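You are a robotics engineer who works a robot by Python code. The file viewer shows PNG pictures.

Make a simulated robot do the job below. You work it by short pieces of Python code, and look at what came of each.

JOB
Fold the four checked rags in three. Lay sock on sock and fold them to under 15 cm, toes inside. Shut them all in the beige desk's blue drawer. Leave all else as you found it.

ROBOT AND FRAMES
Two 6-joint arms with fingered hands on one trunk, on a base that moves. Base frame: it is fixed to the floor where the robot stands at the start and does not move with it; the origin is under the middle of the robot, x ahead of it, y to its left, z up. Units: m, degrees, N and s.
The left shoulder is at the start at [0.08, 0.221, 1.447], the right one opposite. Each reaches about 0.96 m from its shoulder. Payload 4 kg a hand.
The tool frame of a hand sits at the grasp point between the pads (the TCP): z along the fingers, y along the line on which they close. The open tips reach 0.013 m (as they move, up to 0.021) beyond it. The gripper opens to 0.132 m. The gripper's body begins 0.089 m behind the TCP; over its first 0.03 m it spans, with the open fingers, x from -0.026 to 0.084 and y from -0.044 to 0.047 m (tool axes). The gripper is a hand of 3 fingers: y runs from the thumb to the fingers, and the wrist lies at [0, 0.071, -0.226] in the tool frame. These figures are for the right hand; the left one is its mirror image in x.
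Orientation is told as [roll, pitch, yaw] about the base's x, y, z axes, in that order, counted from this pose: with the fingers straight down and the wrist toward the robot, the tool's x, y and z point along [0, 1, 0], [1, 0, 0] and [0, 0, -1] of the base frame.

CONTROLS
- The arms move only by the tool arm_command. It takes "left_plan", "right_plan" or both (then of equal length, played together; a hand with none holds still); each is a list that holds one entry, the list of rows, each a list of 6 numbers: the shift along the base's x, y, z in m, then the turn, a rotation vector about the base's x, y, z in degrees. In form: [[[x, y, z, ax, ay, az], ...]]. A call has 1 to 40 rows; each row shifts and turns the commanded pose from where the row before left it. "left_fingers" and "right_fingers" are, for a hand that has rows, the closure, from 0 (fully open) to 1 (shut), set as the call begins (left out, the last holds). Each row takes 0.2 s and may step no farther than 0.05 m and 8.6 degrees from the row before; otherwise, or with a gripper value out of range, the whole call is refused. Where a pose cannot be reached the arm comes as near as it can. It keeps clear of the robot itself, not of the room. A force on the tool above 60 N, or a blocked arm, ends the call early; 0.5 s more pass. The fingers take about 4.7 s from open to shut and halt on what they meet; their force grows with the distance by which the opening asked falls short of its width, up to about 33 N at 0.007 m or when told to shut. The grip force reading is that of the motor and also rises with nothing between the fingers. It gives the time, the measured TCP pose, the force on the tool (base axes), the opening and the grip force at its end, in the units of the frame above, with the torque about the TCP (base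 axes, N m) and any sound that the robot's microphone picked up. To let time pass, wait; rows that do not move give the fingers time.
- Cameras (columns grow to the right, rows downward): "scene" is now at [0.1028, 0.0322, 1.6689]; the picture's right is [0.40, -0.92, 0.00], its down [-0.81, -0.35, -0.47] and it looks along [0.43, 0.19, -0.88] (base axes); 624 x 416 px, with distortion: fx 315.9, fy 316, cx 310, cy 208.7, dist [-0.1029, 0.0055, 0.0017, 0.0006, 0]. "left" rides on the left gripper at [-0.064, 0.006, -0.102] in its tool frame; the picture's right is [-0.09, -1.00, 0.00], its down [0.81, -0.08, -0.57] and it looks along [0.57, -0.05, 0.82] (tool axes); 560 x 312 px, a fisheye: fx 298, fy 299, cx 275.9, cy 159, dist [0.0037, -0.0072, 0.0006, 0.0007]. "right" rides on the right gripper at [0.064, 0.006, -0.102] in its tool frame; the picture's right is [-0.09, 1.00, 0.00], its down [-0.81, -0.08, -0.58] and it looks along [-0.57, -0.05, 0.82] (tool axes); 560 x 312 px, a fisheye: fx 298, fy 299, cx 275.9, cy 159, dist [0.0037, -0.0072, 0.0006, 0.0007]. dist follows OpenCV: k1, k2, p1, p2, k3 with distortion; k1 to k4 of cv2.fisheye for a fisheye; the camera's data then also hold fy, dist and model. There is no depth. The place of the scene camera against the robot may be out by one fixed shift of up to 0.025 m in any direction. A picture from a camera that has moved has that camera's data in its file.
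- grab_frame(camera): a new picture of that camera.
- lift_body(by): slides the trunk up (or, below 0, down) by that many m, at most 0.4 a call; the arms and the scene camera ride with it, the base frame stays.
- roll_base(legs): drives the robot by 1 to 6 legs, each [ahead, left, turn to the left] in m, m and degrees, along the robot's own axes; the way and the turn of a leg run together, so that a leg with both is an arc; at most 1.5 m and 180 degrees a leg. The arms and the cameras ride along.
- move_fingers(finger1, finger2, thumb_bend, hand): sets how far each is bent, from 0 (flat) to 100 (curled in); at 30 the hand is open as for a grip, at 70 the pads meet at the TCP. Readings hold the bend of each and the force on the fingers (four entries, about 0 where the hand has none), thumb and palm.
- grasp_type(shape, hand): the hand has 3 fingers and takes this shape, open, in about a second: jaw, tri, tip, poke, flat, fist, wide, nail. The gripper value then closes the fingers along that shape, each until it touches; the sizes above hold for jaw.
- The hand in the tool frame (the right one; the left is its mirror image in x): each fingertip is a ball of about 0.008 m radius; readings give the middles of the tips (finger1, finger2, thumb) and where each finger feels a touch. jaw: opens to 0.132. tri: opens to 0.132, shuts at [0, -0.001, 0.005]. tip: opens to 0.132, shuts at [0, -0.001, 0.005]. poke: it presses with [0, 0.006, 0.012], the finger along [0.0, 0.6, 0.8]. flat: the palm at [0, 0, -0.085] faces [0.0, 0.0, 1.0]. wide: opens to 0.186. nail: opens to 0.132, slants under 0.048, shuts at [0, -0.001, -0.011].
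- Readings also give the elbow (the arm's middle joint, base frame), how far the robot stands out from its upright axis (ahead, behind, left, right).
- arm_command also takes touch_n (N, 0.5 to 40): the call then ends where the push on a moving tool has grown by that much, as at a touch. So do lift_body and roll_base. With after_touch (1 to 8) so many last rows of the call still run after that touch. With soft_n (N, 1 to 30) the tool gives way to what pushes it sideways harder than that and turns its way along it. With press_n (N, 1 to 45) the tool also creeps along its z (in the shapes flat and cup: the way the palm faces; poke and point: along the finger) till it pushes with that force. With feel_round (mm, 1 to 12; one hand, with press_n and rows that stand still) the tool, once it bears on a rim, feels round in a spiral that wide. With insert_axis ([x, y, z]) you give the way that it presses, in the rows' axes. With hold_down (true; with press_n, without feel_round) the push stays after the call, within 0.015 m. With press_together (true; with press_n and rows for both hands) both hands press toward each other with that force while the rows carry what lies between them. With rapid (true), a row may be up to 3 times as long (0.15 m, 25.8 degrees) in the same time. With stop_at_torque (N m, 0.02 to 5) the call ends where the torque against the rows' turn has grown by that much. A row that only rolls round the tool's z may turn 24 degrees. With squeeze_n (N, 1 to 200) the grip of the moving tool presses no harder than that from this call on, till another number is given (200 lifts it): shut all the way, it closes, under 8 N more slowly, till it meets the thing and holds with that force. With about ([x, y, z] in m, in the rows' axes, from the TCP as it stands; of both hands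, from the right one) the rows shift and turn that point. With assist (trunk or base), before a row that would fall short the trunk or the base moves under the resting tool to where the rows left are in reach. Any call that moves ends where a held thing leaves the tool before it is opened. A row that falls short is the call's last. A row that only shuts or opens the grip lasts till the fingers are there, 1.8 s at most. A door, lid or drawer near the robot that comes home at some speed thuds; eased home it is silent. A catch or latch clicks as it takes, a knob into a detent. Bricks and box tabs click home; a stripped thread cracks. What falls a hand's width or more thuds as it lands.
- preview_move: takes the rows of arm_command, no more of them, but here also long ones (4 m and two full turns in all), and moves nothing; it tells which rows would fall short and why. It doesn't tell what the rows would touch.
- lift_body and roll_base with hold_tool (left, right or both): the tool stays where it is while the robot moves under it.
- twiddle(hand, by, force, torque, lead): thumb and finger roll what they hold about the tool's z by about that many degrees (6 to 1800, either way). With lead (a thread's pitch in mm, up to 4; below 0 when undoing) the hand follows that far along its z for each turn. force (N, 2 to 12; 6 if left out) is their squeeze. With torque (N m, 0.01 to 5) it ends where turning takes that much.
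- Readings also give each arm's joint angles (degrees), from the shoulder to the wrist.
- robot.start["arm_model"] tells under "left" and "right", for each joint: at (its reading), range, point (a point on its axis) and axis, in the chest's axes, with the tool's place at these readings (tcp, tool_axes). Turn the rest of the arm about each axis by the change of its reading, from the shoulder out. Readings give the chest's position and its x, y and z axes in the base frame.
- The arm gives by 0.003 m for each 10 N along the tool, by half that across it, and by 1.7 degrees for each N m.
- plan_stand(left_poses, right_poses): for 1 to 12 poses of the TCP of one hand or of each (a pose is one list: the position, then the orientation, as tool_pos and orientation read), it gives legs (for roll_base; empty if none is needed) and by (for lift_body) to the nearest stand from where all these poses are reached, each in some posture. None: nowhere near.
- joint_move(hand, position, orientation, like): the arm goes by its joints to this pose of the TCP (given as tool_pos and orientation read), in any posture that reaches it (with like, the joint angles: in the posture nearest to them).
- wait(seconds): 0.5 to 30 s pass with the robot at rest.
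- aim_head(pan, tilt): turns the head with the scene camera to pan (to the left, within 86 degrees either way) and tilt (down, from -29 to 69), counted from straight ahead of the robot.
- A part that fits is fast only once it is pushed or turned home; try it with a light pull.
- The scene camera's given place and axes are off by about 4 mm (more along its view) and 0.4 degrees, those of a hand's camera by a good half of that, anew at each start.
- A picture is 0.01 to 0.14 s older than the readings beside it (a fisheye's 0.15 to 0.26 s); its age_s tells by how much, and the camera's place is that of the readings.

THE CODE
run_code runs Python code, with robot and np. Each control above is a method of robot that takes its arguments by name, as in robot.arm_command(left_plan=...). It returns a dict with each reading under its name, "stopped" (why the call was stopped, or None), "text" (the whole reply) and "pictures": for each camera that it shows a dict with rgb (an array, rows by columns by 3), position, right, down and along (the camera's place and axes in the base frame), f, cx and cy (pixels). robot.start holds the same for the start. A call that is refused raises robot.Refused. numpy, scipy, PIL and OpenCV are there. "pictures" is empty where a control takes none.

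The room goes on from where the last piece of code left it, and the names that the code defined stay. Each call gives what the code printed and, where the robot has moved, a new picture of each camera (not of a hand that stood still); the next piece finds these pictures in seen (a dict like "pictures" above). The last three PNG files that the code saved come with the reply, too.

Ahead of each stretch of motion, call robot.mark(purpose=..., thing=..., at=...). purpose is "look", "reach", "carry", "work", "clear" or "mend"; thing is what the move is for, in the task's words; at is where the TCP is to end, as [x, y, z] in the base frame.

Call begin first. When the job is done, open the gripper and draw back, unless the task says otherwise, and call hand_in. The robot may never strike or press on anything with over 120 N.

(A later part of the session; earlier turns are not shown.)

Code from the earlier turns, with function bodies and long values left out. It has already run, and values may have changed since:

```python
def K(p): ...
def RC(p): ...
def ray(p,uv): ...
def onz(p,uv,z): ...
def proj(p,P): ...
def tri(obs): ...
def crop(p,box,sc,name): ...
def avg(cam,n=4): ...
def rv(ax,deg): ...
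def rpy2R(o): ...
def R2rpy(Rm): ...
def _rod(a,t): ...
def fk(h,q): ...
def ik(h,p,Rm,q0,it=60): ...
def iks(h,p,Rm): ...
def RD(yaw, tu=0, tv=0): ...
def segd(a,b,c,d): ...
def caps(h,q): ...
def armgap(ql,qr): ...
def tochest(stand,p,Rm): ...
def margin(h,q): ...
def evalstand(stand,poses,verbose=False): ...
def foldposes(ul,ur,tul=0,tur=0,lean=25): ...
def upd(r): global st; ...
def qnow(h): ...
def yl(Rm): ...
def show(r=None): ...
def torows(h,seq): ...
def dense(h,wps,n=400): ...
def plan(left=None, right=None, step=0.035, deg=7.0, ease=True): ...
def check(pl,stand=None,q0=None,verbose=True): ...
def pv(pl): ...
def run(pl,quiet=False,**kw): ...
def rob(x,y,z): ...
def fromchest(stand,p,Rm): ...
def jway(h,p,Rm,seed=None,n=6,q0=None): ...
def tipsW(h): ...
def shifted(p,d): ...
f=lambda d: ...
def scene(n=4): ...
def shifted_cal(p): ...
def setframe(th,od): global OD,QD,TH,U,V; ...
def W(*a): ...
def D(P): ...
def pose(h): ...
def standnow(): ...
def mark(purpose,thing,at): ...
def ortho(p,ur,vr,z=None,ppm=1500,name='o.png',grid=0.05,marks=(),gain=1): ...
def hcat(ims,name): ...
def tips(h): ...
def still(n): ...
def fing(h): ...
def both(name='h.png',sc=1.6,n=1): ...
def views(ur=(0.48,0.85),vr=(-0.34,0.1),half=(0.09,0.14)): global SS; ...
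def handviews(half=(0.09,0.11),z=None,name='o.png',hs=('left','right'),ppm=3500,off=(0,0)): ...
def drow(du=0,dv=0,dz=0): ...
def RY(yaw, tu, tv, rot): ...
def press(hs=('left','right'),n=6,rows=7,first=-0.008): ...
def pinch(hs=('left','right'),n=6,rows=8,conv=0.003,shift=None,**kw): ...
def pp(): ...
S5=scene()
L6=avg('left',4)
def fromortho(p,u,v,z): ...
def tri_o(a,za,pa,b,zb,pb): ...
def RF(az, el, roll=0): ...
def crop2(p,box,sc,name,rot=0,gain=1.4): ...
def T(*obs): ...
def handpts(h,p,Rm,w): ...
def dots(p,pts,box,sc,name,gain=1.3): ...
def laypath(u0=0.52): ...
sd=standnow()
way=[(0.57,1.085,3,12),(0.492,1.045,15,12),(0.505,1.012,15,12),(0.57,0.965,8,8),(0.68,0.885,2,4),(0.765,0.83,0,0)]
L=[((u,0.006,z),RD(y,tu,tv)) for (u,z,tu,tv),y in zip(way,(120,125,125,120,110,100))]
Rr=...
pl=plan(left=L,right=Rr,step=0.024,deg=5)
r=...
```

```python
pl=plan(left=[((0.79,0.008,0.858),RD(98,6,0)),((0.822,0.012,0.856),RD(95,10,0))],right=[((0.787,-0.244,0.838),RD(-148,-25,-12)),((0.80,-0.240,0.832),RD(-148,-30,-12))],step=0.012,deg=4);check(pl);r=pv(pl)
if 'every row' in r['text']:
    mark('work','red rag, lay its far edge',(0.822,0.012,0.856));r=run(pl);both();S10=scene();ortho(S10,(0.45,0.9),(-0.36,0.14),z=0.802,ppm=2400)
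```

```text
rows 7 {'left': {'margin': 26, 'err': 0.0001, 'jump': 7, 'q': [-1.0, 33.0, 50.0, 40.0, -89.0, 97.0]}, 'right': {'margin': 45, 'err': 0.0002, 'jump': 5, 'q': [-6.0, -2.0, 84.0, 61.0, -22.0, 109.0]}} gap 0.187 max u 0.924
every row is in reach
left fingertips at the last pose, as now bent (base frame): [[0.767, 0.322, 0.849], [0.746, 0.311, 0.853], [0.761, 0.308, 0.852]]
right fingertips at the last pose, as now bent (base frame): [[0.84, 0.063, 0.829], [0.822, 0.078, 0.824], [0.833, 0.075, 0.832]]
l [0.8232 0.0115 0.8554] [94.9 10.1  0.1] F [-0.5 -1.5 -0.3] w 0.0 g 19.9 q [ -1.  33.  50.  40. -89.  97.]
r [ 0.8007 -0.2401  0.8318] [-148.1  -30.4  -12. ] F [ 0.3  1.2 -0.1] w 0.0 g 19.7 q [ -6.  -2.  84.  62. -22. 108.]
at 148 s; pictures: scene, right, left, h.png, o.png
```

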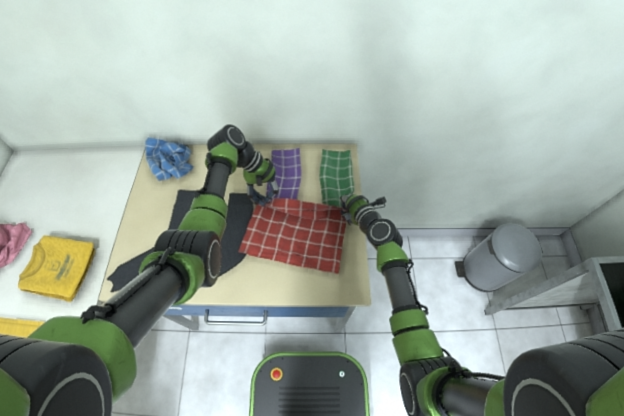

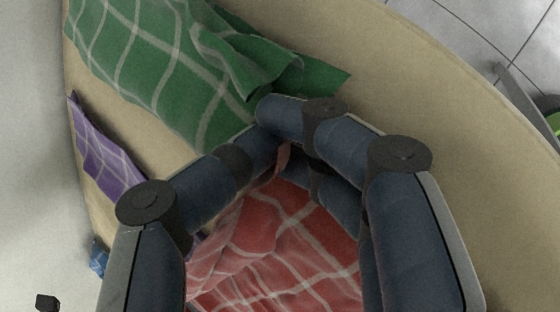

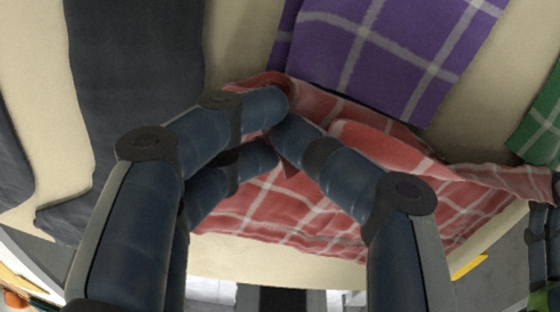

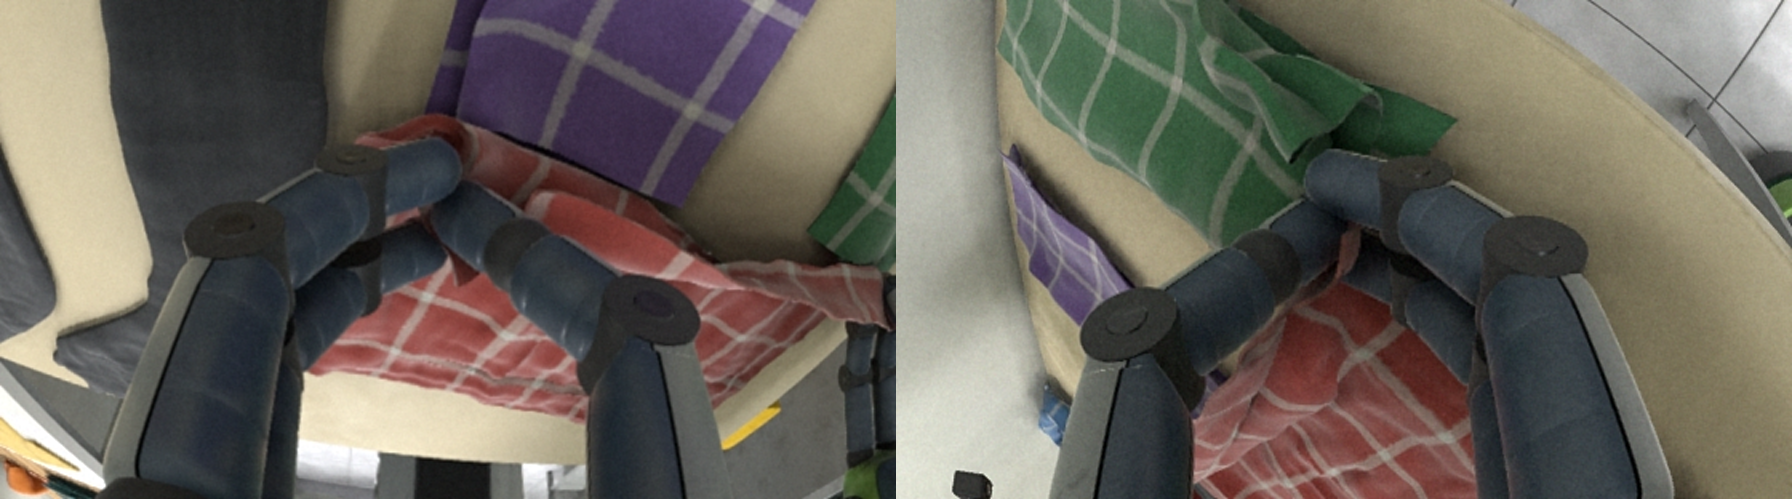

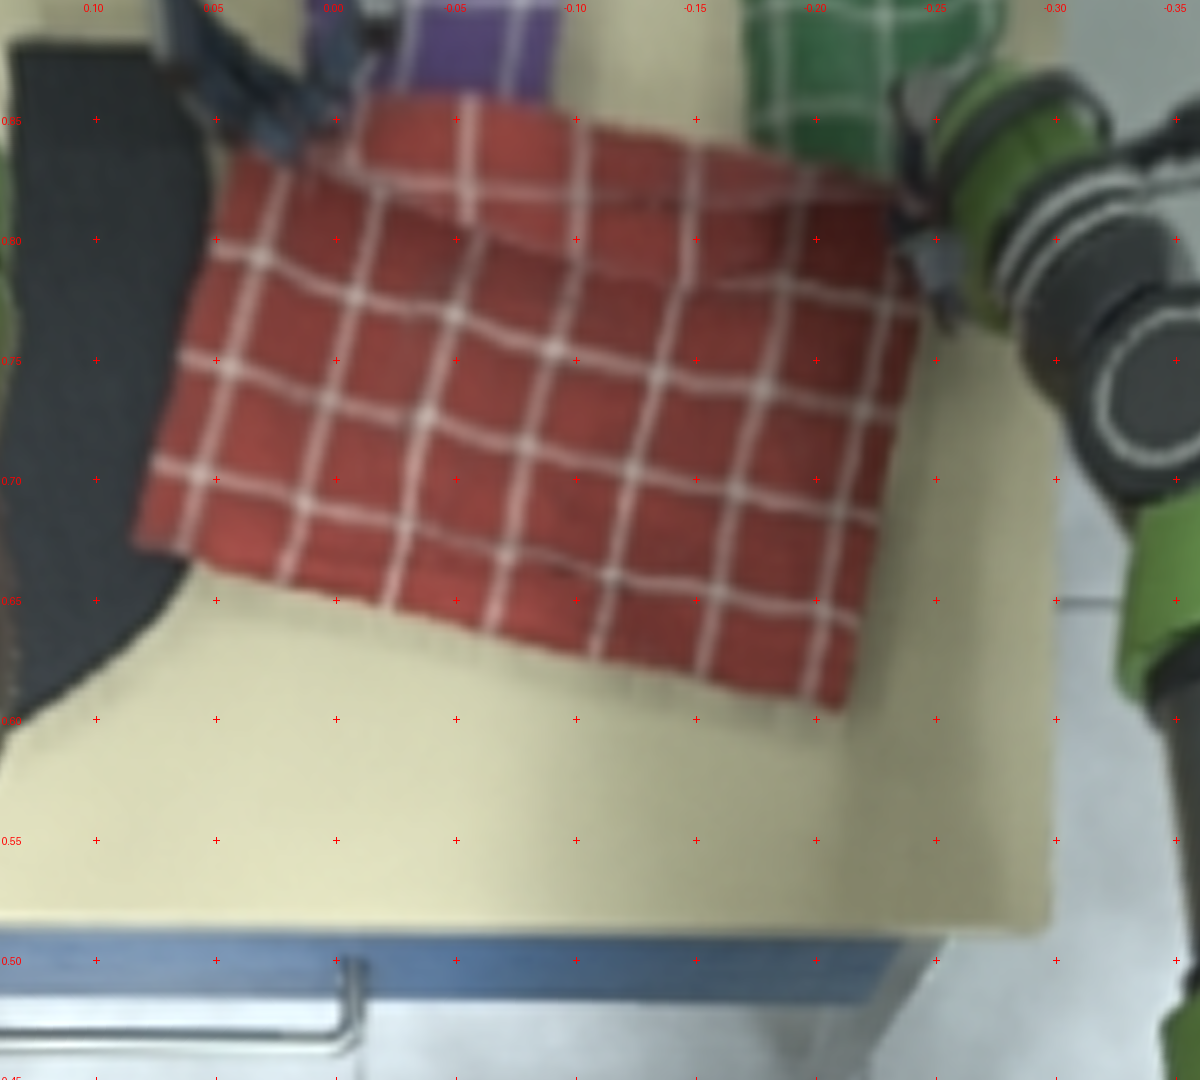

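```python
pl=plan(left=[((0.775,0.002,0.84),RD(98,10,0)),((0.722,-0.008,0.83),RD(100,15,0))],right=[((0.785,-0.250,0.826),RD(-148,-25,-12)),((0.762,-0.257,0.822),RD(-148,-20,-12))],step=0.012,deg=4);check(pl);r=pv(pl)
if 'every row' in r['text']:
    mark('mend','red rag, slide it back',(0.722,-0.008,0.83));r=run(pl);both();S10=scene();ortho(S10,(0.45,0.9),(-0.36,0.14),z=0.802,ppm=2400)
```

```text
rows 10 {'left': {'margin': 24, 'err': 0.0001, 'jump': 4, 'q': [-4.0, 17.0, 71.0, 40.0, -91.0, 109.0]}, 'right': {'margin': 48, 'err': 0.0002, 'jump': 2, 'q': [-2.0, -4.0, 89.0, 48.0, -34.0, 124.0]}} gap 0.183 max u 0.920
every row is in reach
left fingertips at the last pose, as now bent (base frame): [[0.678, 0.267, 0.823], [0.659, 0.255, 0.829], [0.674, 0.253, 0.826]]
right fingertips at the last pose, as now bent (base frame): [[0.81, 0.033, 0.818], [0.79, 0.047, 0.815], [0.803, 0.045, 0.821]]
l [ 0.7217 -0.0082  0.8307] [100.   14.9   0.1] F [ 0.1 -2.1 -0.8] w 0.0 g 20.0 q [ -4.  17.  72.  40. -91. 110.]
r [ 0.7612 -0.2572  0.8222] [-147.8  -19.7  -11.9] F [0.7 1.9 0.5] w 0.0 g 19.8 q [ -2.  -4.  89.  48. -35. 124.]
at 151 s; pictures: scene, right, left, h.png, o.png
```

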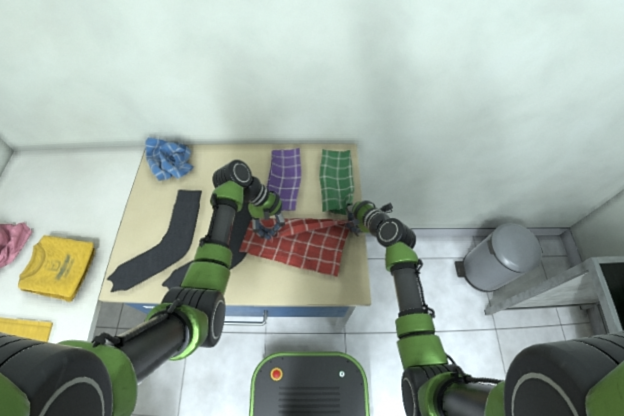

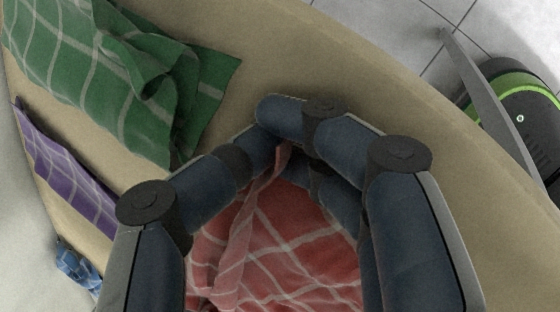

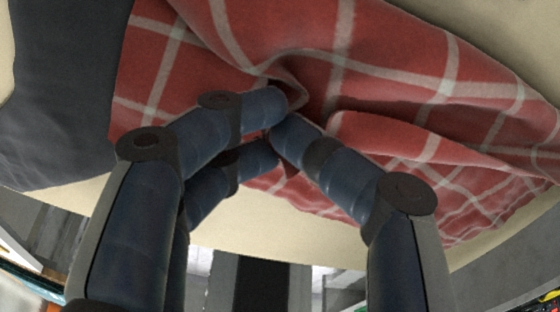

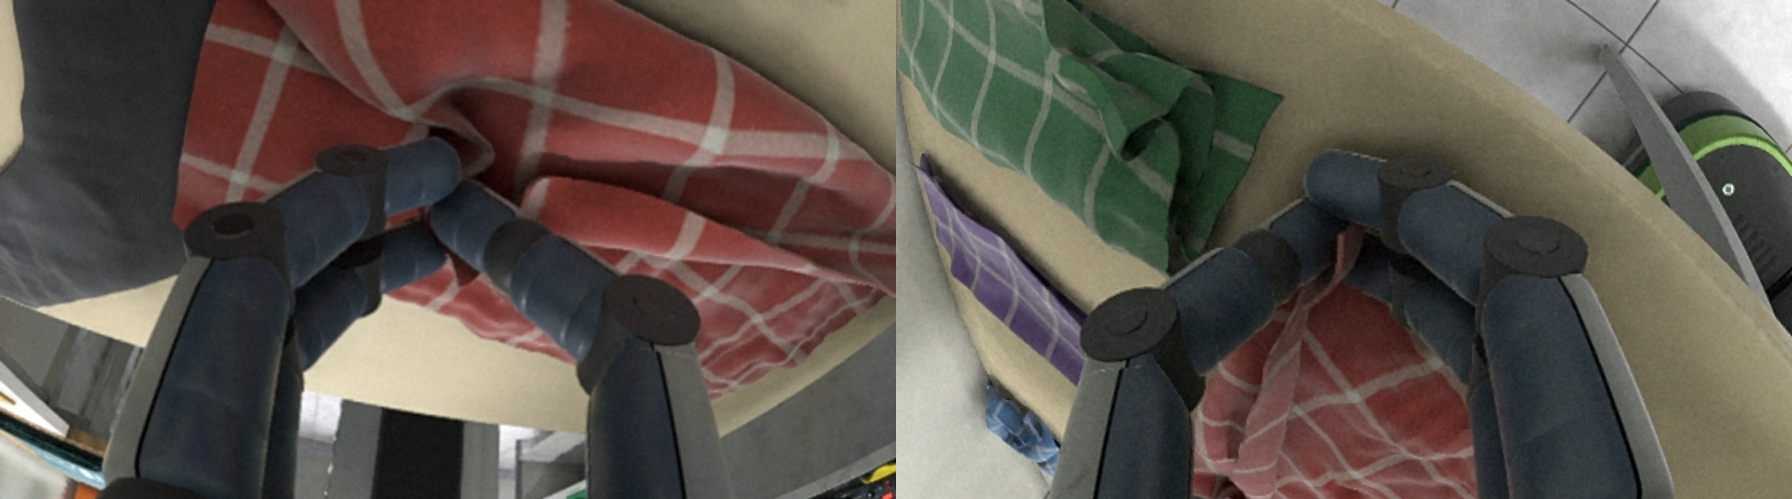

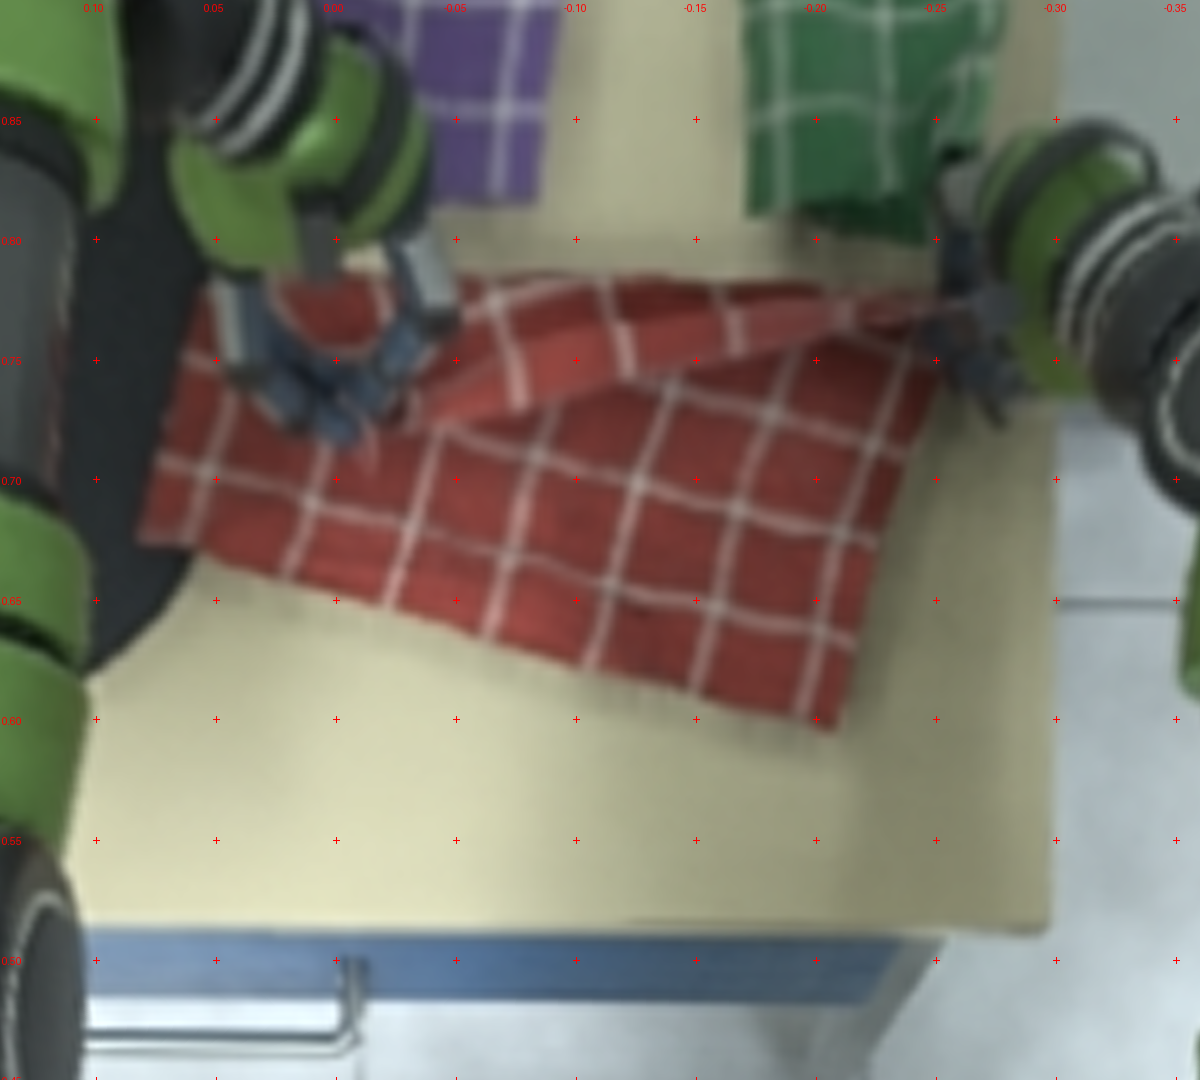

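```python
L=[((0.725,-0.005,0.90),RD(100,8,2)),((0.745,0.0,1.0),RD(100,-2,5)),((0.79,0.0,1.085),RD(98,-10,8))]
Rr=[((0.752,-0.255,0.90),RD(-146,-15,-14)),((0.755,-0.25,1.0),RD(-142,-10,-18)),((0.79,-0.25,1.085),RD(-138,-8,-22))]
pl=plan(left=L,right=Rr,step=0.025,deg=5);check(pl);r=pv(pl)
if 'every row' in r['text']:
    mark('mend','red rag, lift it to hang',L[-1][0]);r=run(pl);both();S10=scene();crop2(S10,(215,120,405,260),7,'s.png')
```

```text
rows 13 {'left': {'margin': 12, 'err': 0.0001, 'jump': 6, 'q': [1.0, 21.0, 108.0, 49.0, -103.0, 118.0]}, 'right': {'margin': 19, 'err': 0.0002, 'jump': 5, 'q': [4.0, 14.0, 112.0, 45.0, -82.0, 153.0]}} gap 0.184 max u 0.856
every row is in reach
left fingertips at the last pose, as now bent (base frame): [[0.742, 0.3, 1.081], [0.722, 0.288, 1.077], [0.736, 0.285, 1.082]]
right fingertips at the last pose, as now bent (base frame): [[0.834, 0.053, 1.078], [0.812, 0.062, 1.08], [0.826, 0.062, 1.084]]
l [0.7899 0.0001 1.0848] [ 98.2 -10.2   7.7] F [-0.2 -0.3  0.4] w 0.0 g 19.9 q [   0.   20.  108.   49. -103.  118.]
r [ 0.7906 -0.25    1.0853] [-138.3   -8.3  -22. ] F [ 1.3  1.2 -0.5] w 0.0 g 19.7 q [  4.  14. 113.  45. -82. 153.]
at 156 s; pictures: scene, right, left, h.png, s.png
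```

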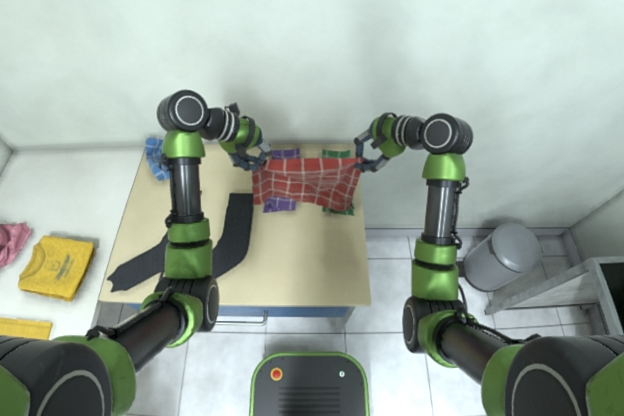

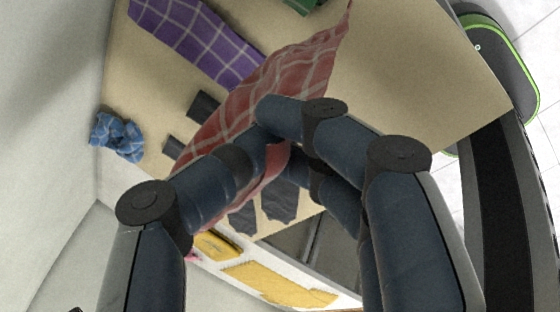

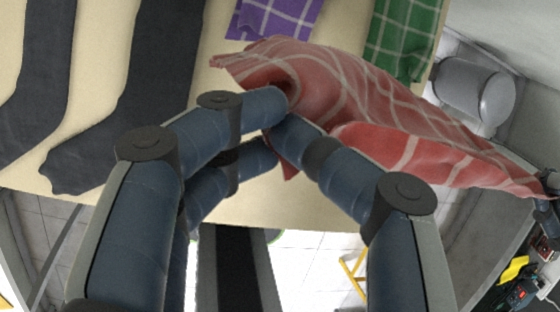

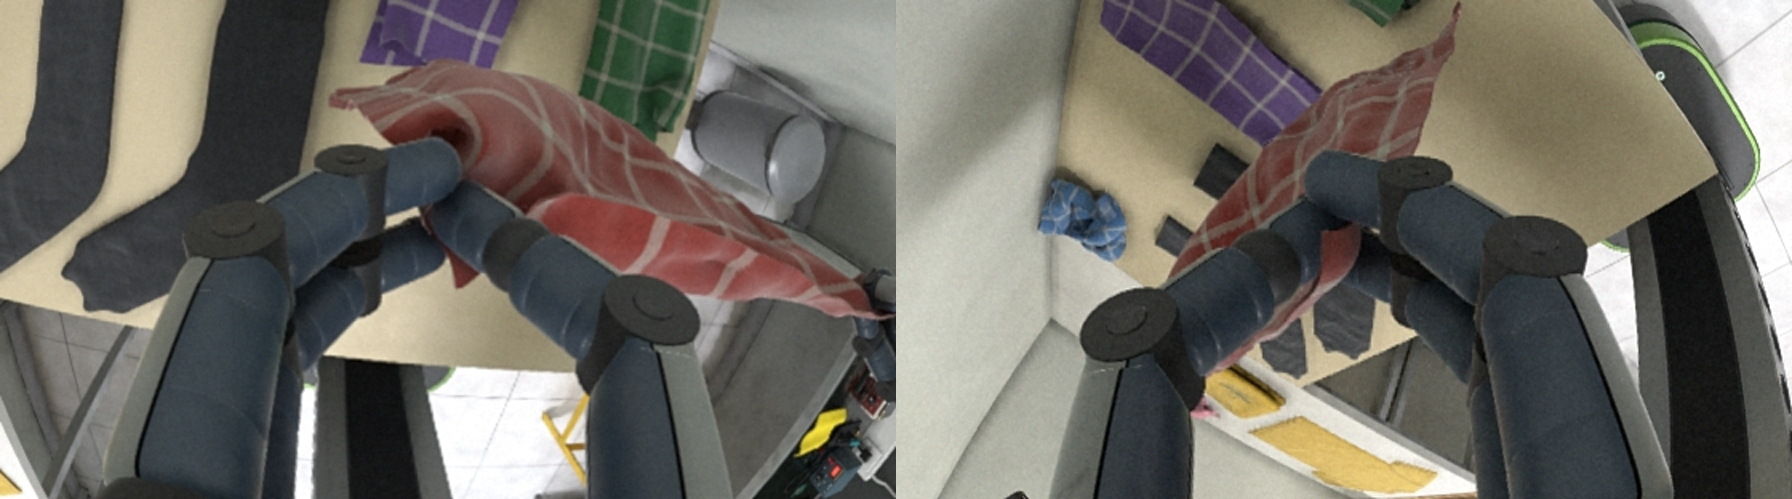

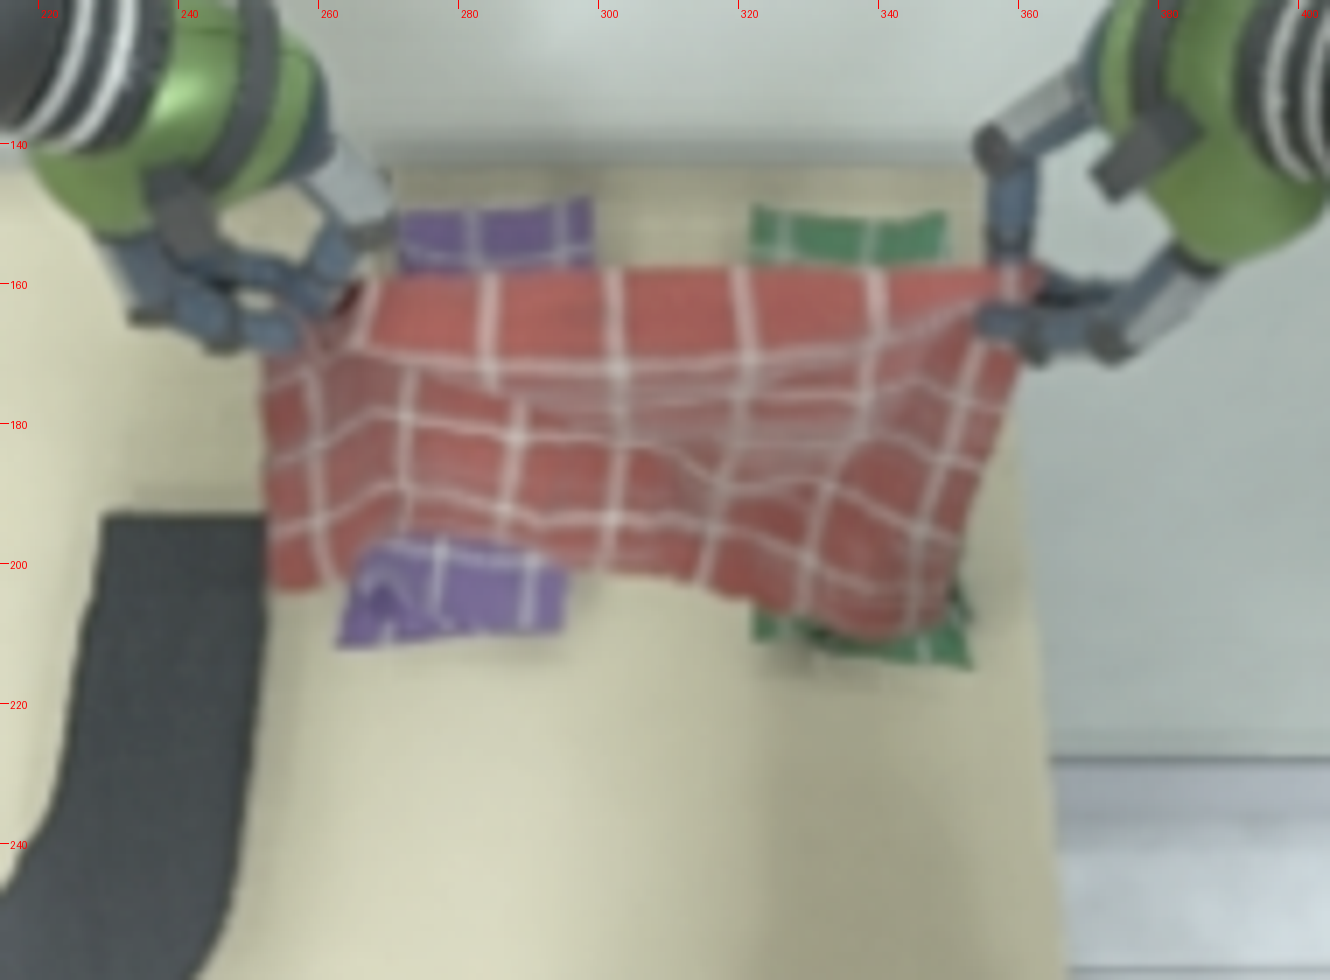

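```python
L=[((0.775,0.0,1.04),RD(98,-10,8)),((0.715,0.0,0.975),RD(96,-10,6)),((0.63,0.0,0.885),RD(94,-10,3)),((0.566,0.0,0.824),RD(92,-8,0))]
Rr=[((0.775,-0.25,1.04),RD(-138,-8,-22)),((0.712,-0.25,0.975),RD(-138,-12,-20)),((0.624,-0.251,0.885),RD(-140,-18,-16)),((0.556,-0.252,0.824),RD(-142,-22,-12))]
pl=plan(left=L,right=Rr,step=0.025,deg=5);check(pl);r=pv(pl)
if 'every row' in r['text']:
    mark('work','red rag, lay it flat',L[-1][0]);r=run(pl);both();S10=scene();ortho(S10,(0.45,0.9),(-0.36,0.14),z=0.802,ppm=2400)
```

```text
rows 16 {'left': {'margin': 13, 'err': 0.0002, 'jump': 3, 'q': [-6.0, -20.0, 110.0, 40.0, -79.0, 91.0]}, 'right': {'margin': 21, 'err': 0.0001, 'jump': 5, 'q': [-5.0, -35.0, 111.0, 63.0, -29.0, 104.0]}} gap 0.186 max u 0.854
every row is in reach
left fingertips at the last pose, as now bent (base frame): [[0.534, 0.218, 0.821], [0.512, 0.208, 0.817], [0.527, 0.204, 0.82]]
right fingertips at the last pose, as now bent (base frame): [[0.617, -0.036, 0.821], [0.596, -0.024, 0.816], [0.609, -0.025, 0.823]]
l [0.5653 0.     0.8244] [91.9 -8.   0.1] F [ 0.2 -1.4  0.7] w 0.0 g 19.6 q [ -6. -20. 110.  40. -79.  91.]
r [ 0.555  -0.2522  0.8245] [-141.6  -21.8  -12.4] F [1.3 0.9 0.3] w 0.0 g 20.4 q [ -4. -35. 111.  63. -31. 103.]
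at 160 s; pictures: scene, right, left, h.png, o.png
```

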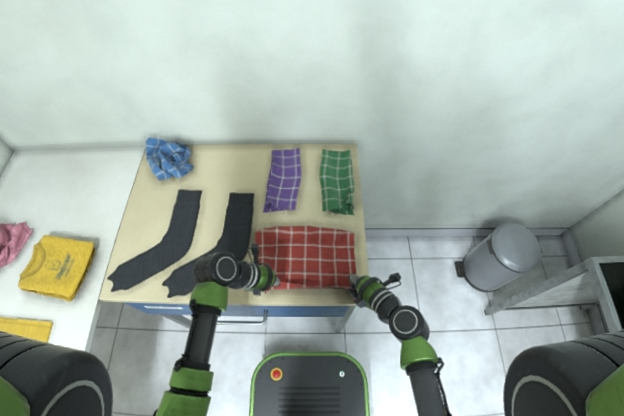

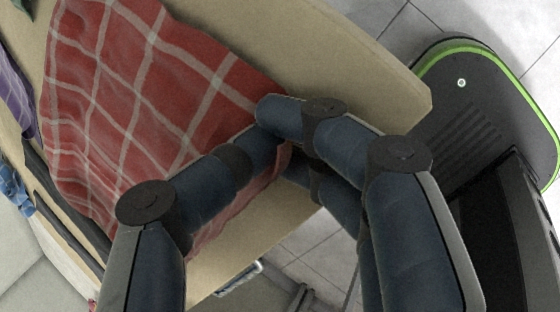

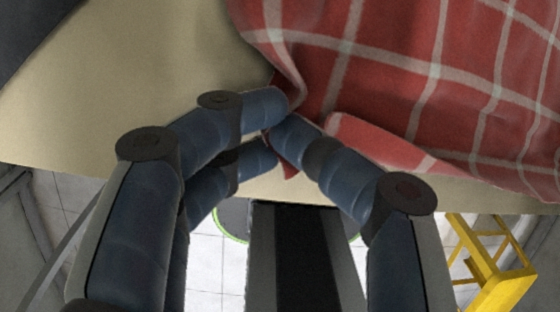

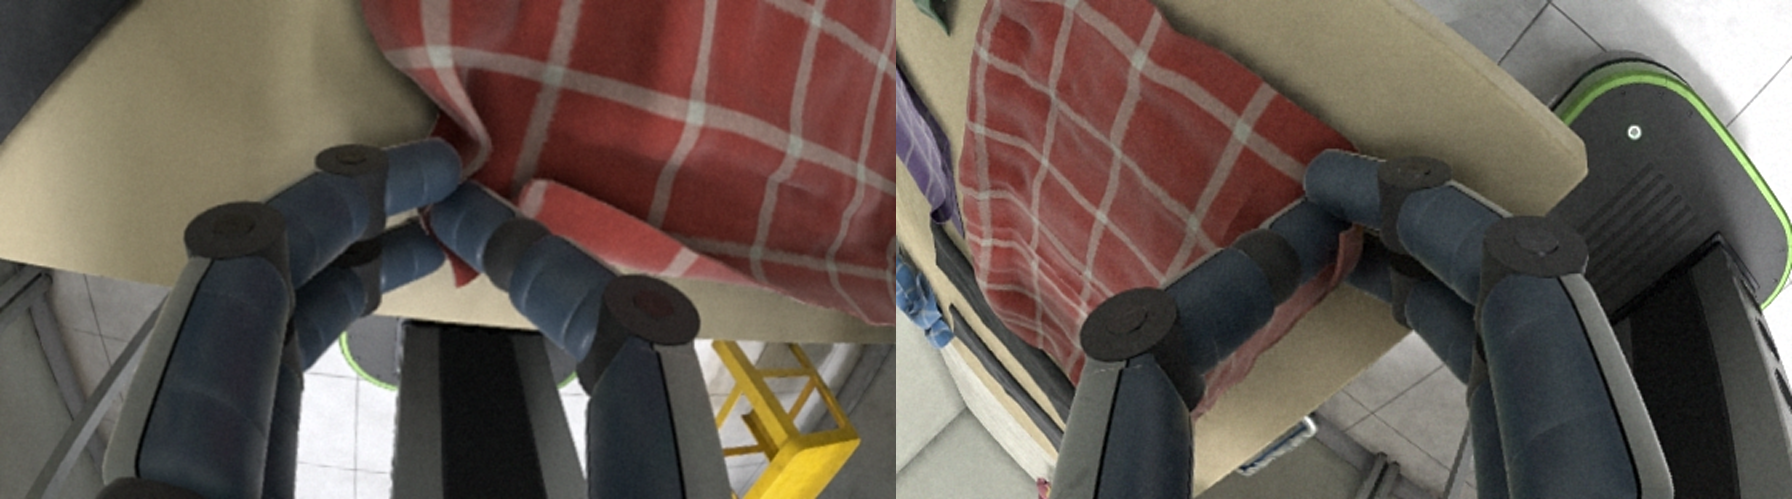

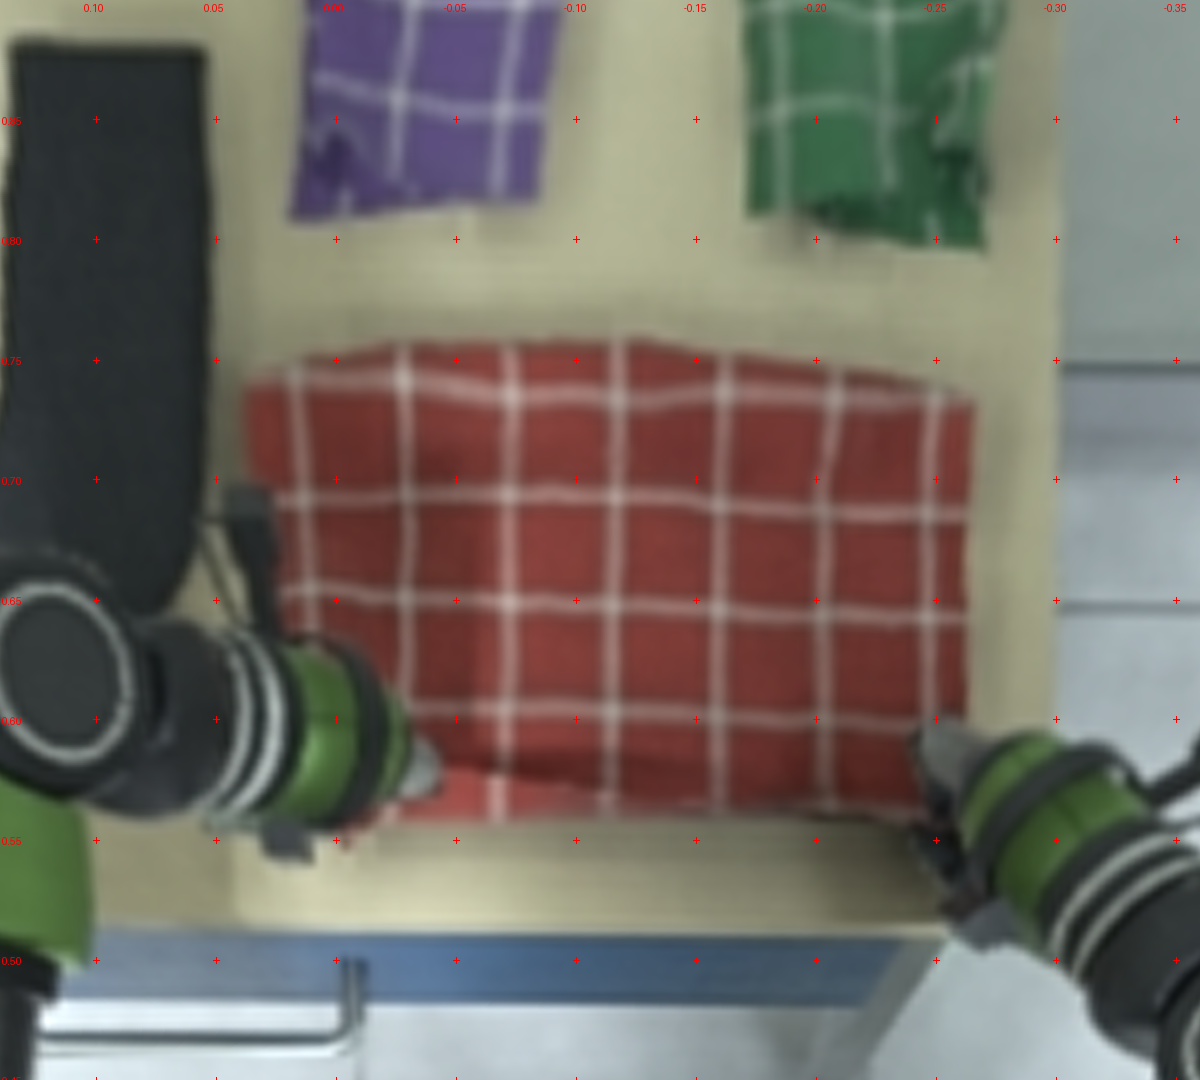

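```python
mark('clear','red rag',(0.56,0.0,0.88))
rowsl=[drow(du=-0.001,dv=0.002)]*4+[drow(dv=0.002,dz=0.008),drow(dz=0.018),drow(dz=0.02),drow(dz=0.012)]
rowsr=[drow(du=-0.003,dz=0.001)]*4+[drow(du=-0.004,dv=-0.002,dz=0.008),drow(du=-0.003,dz=0.018),drow(dz=0.02),drow(dz=0.012)]
r=upd(robot.arm_command(left_plan=[rowsl],right_plan=[rowsr],left_fingers=0.735,right_fingers=0.735));show(r);both();S10=scene();ortho(S10,(0.45,0.9),(-0.36,0.14),z=0.802,ppm=2400)
```

```text
l [0.5614 0.0097 0.8825] [91.9 -8.   0.1] F [0.  0.1 0. ] w 0.0355 g 0.1 q [ -4. -20. 121.  39. -88.  96.]
r [ 0.5371 -0.2543  0.8865] [-141.6  -21.8  -12.4] F [ 0.3 -0.1 -0.3] w 0.0365 g 0.0 q [ -3. -40. 124.  54. -35. 114.]
at 163 s; pictures: scene, right, left, h.png, o.png
```

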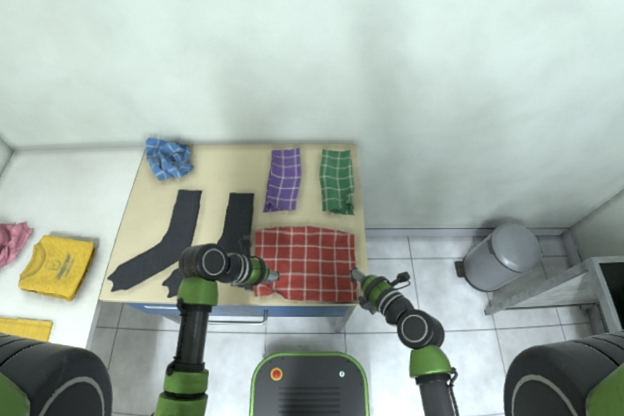

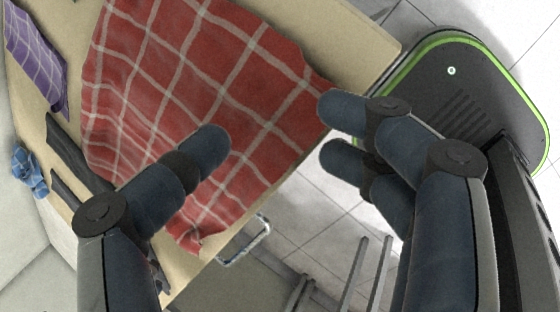

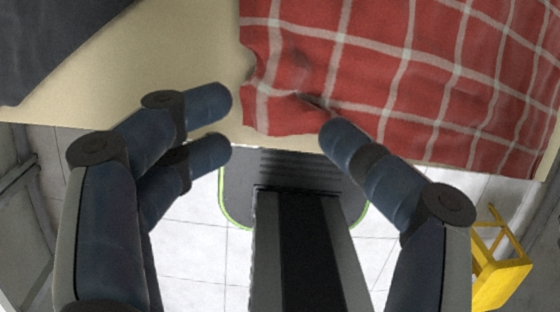

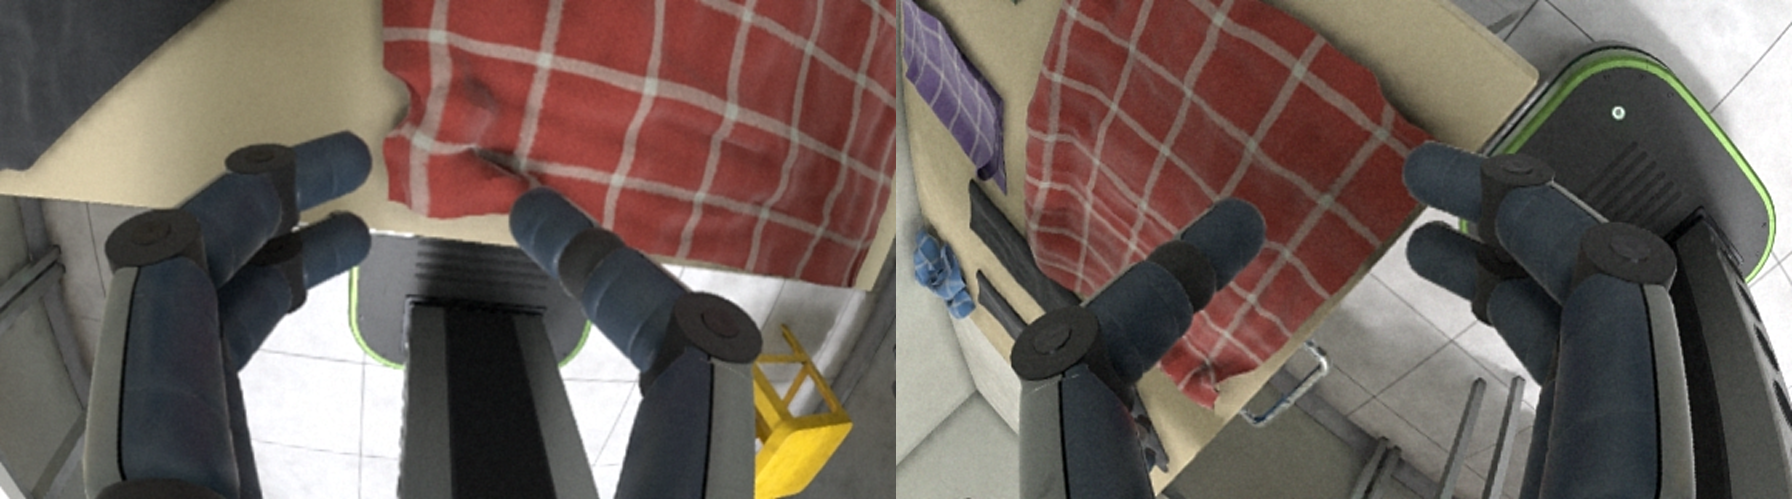

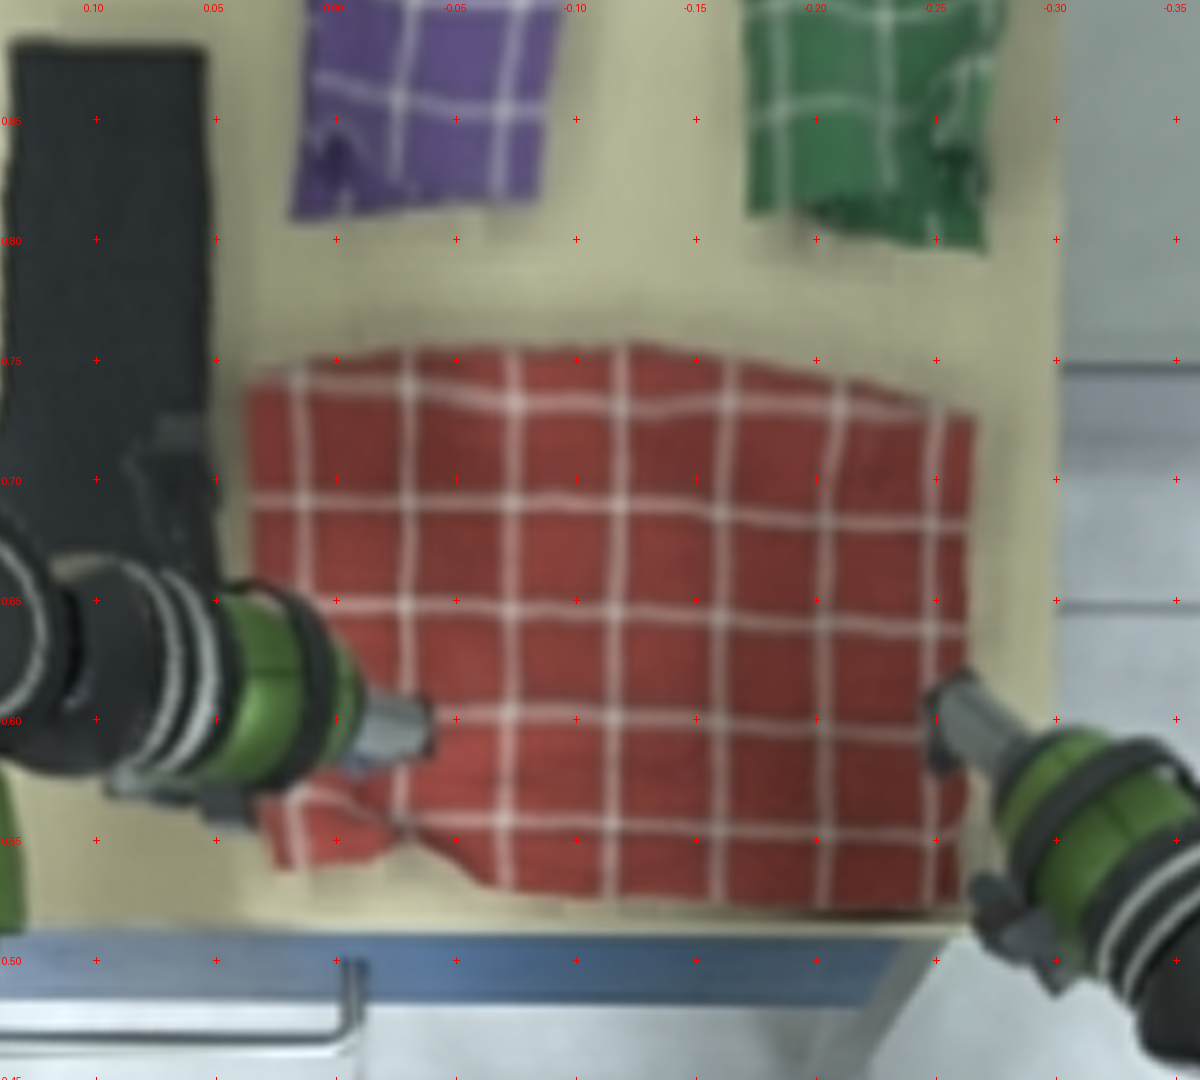

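```python
crop2(L6,(65,0,275,105),7,'l.png');crop2(S5,(172,130,247,198),16,'s.png')
```

```text
at 163 s; pictures: l.png, s.png
```

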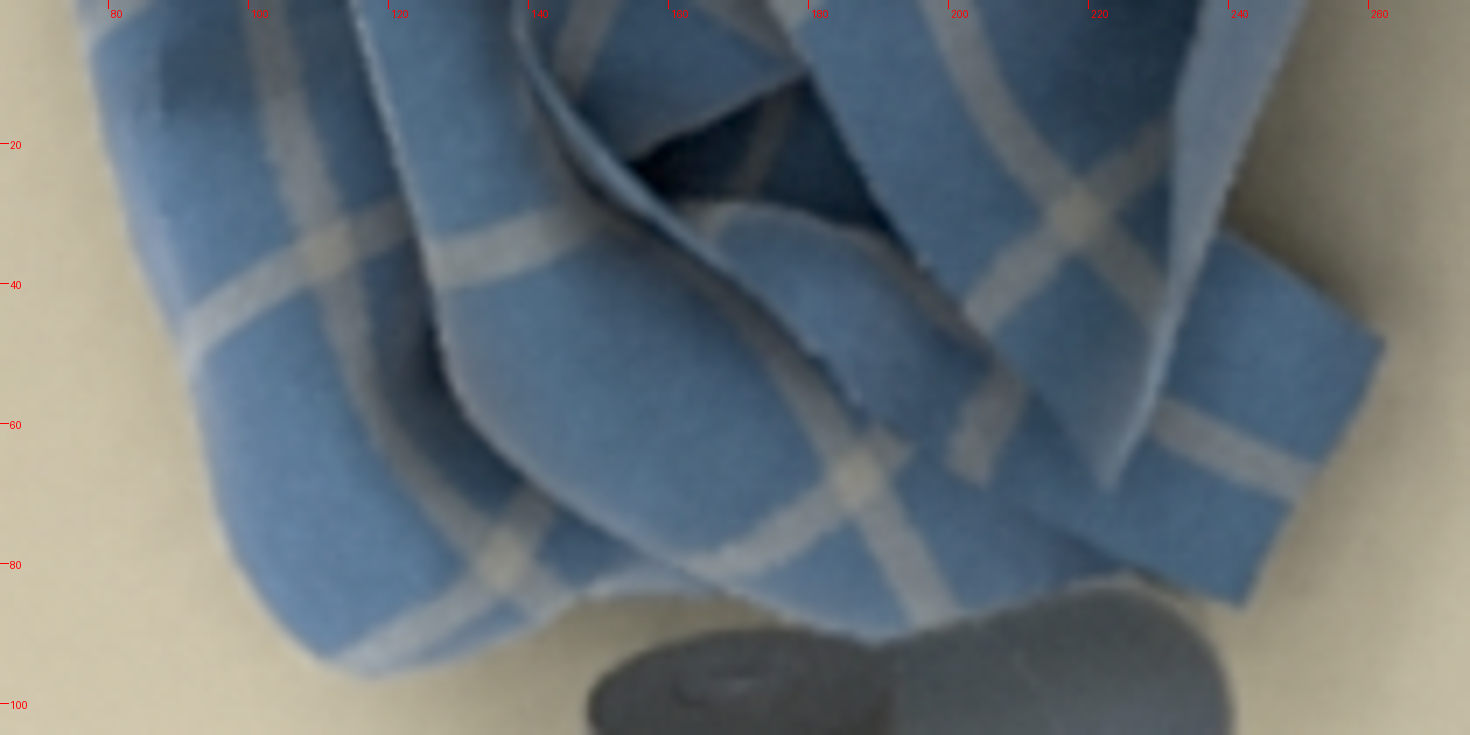

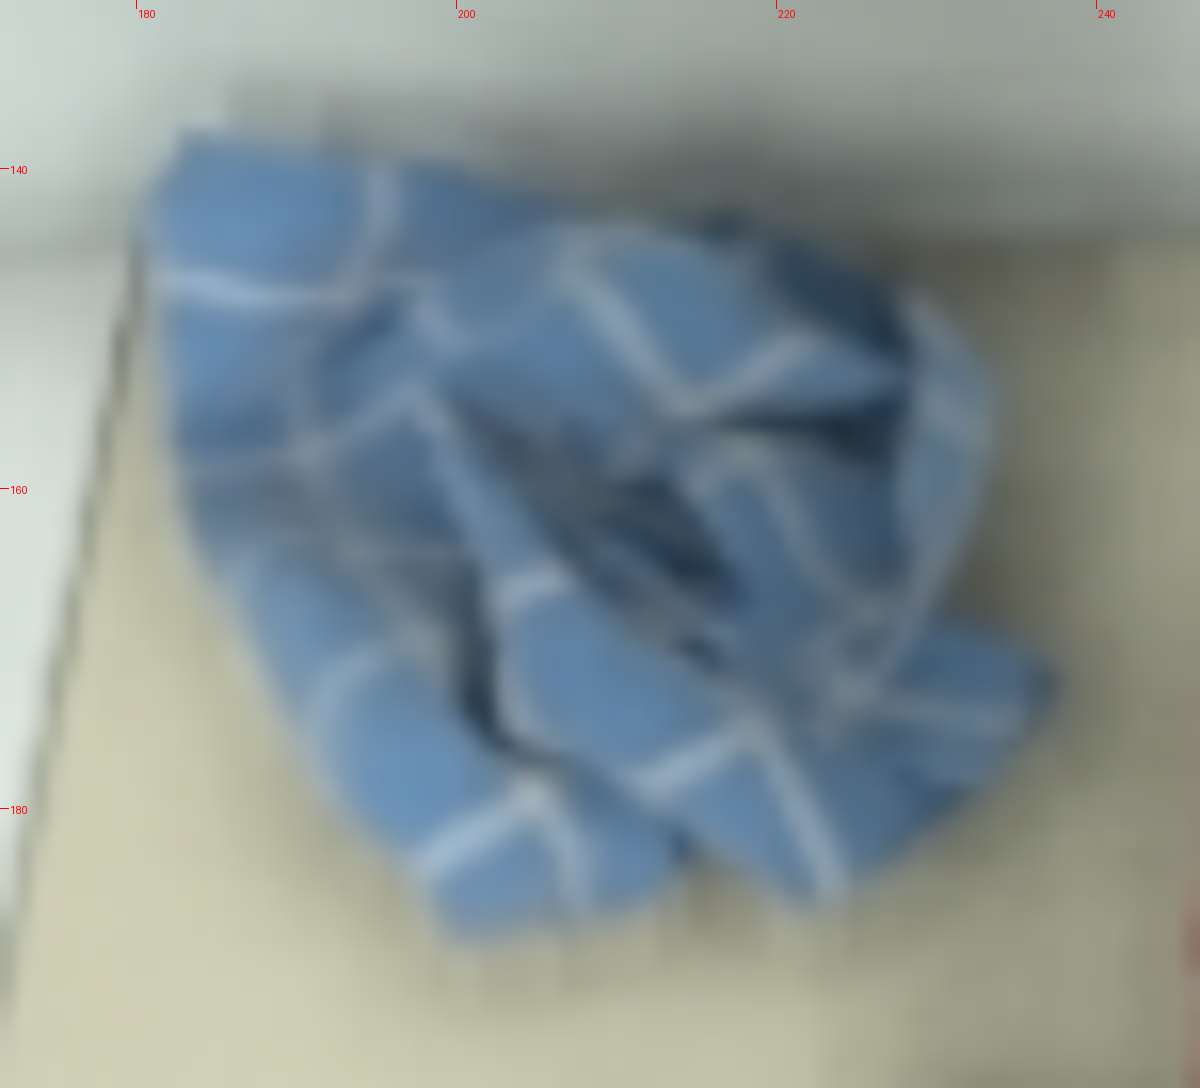

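```python
a=T((L6,(111,35)),(S5,(197.5,169.5)));b=T((L6,(137,80)),(S5,(204.5,179)));c=T((L6,(187,68)),(S5,(218.5,175)));print(a,b,c,np.linalg.norm(a[0]-b[0]),np.linalg.norm(c[0]-b[0]))
print('corners',T((L6,(262,48)),(S5,(237.5,172))),T((L6,(242,86)),(S5,(231.5,179))),T((L6,(223,69)),(S5,(223.5,176))))
pl=plan(left=[((0.563,-0.07,0.88),RD(91,-3,0)),((0.563,-0.15,0.862),RD(90,0,0))],right=[((0.66,-0.215,0.90),RD(-115,-10,-6)),((0.765,-0.165,0.862),RD(-90,0,0))],step=0.035,deg=6);check(pl);r=pv(pl)
if 'every row' in r['text']:
    mark('reach','red rag, one-third line',(0.563,-0.15,0.862));r=run(pl);crop2(avg('right',3),(0,0,560,312),3,'r.png')
```

```text
(array([0.9911, 0.4019, 0.8326]), [0.0015, 0.0015]) (array([0.9576, 0.3751, 0.8315]), [0.001, 0.001]) (array([0.9738, 0.3354, 0.8258]), [0.0014, 0.0014]) 0.04291503233134047 0.04325528869398517
corners (array([0.9981, 0.2824, 0.8001]), [0.0003, 0.0003]) (array([0.9651, 0.2928, 0.8158]), [0.0019, 0.0019]) (array([0.9752, 0.3145, 0.8182]), [0.0056, 0.0056])
rows 11 {'left': {'margin': 27, 'err': 0.0001, 'jump': 3, 'q': [-32.0, -7.0, 106.0, 34.0, -78.0, 121.0]}, 'right': {'margin': 23, 'err': 0.0001, 'jump': 10, 'q': [-13.0, 19.0, 75.0, 39.0, -85.0, 102.0]}} gap 0.058 max u 0.851
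every row is in reach
left fingertips at the last pose, as now bent (base frame): [[0.578, 0.097, 0.857], [0.556, 0.089, 0.857], [0.587, 0.044, 0.858]]
right fingertips at the last pose, as now bent (base frame): [[0.79, 0.109, 0.856], [0.768, 0.099, 0.856], [0.759, 0.153, 0.857]]
l [ 0.5634 -0.1499  0.8617] [90.1  0.1 -0.1] F [ 0.1  0.3 -0.1] w 0.0355 g 0.0 q [-32.  -8. 107.  34. -78. 121.]
r [ 0.7645 -0.1641  0.8611] [-90.2  -0.2   0.1] F [-0.3 -0.3  0.3] w 0.0365 g 0.1 q [-13.  18.  76.  39. -85. 102.]
at 165 s; pictures: scene, right, left, r.png
```

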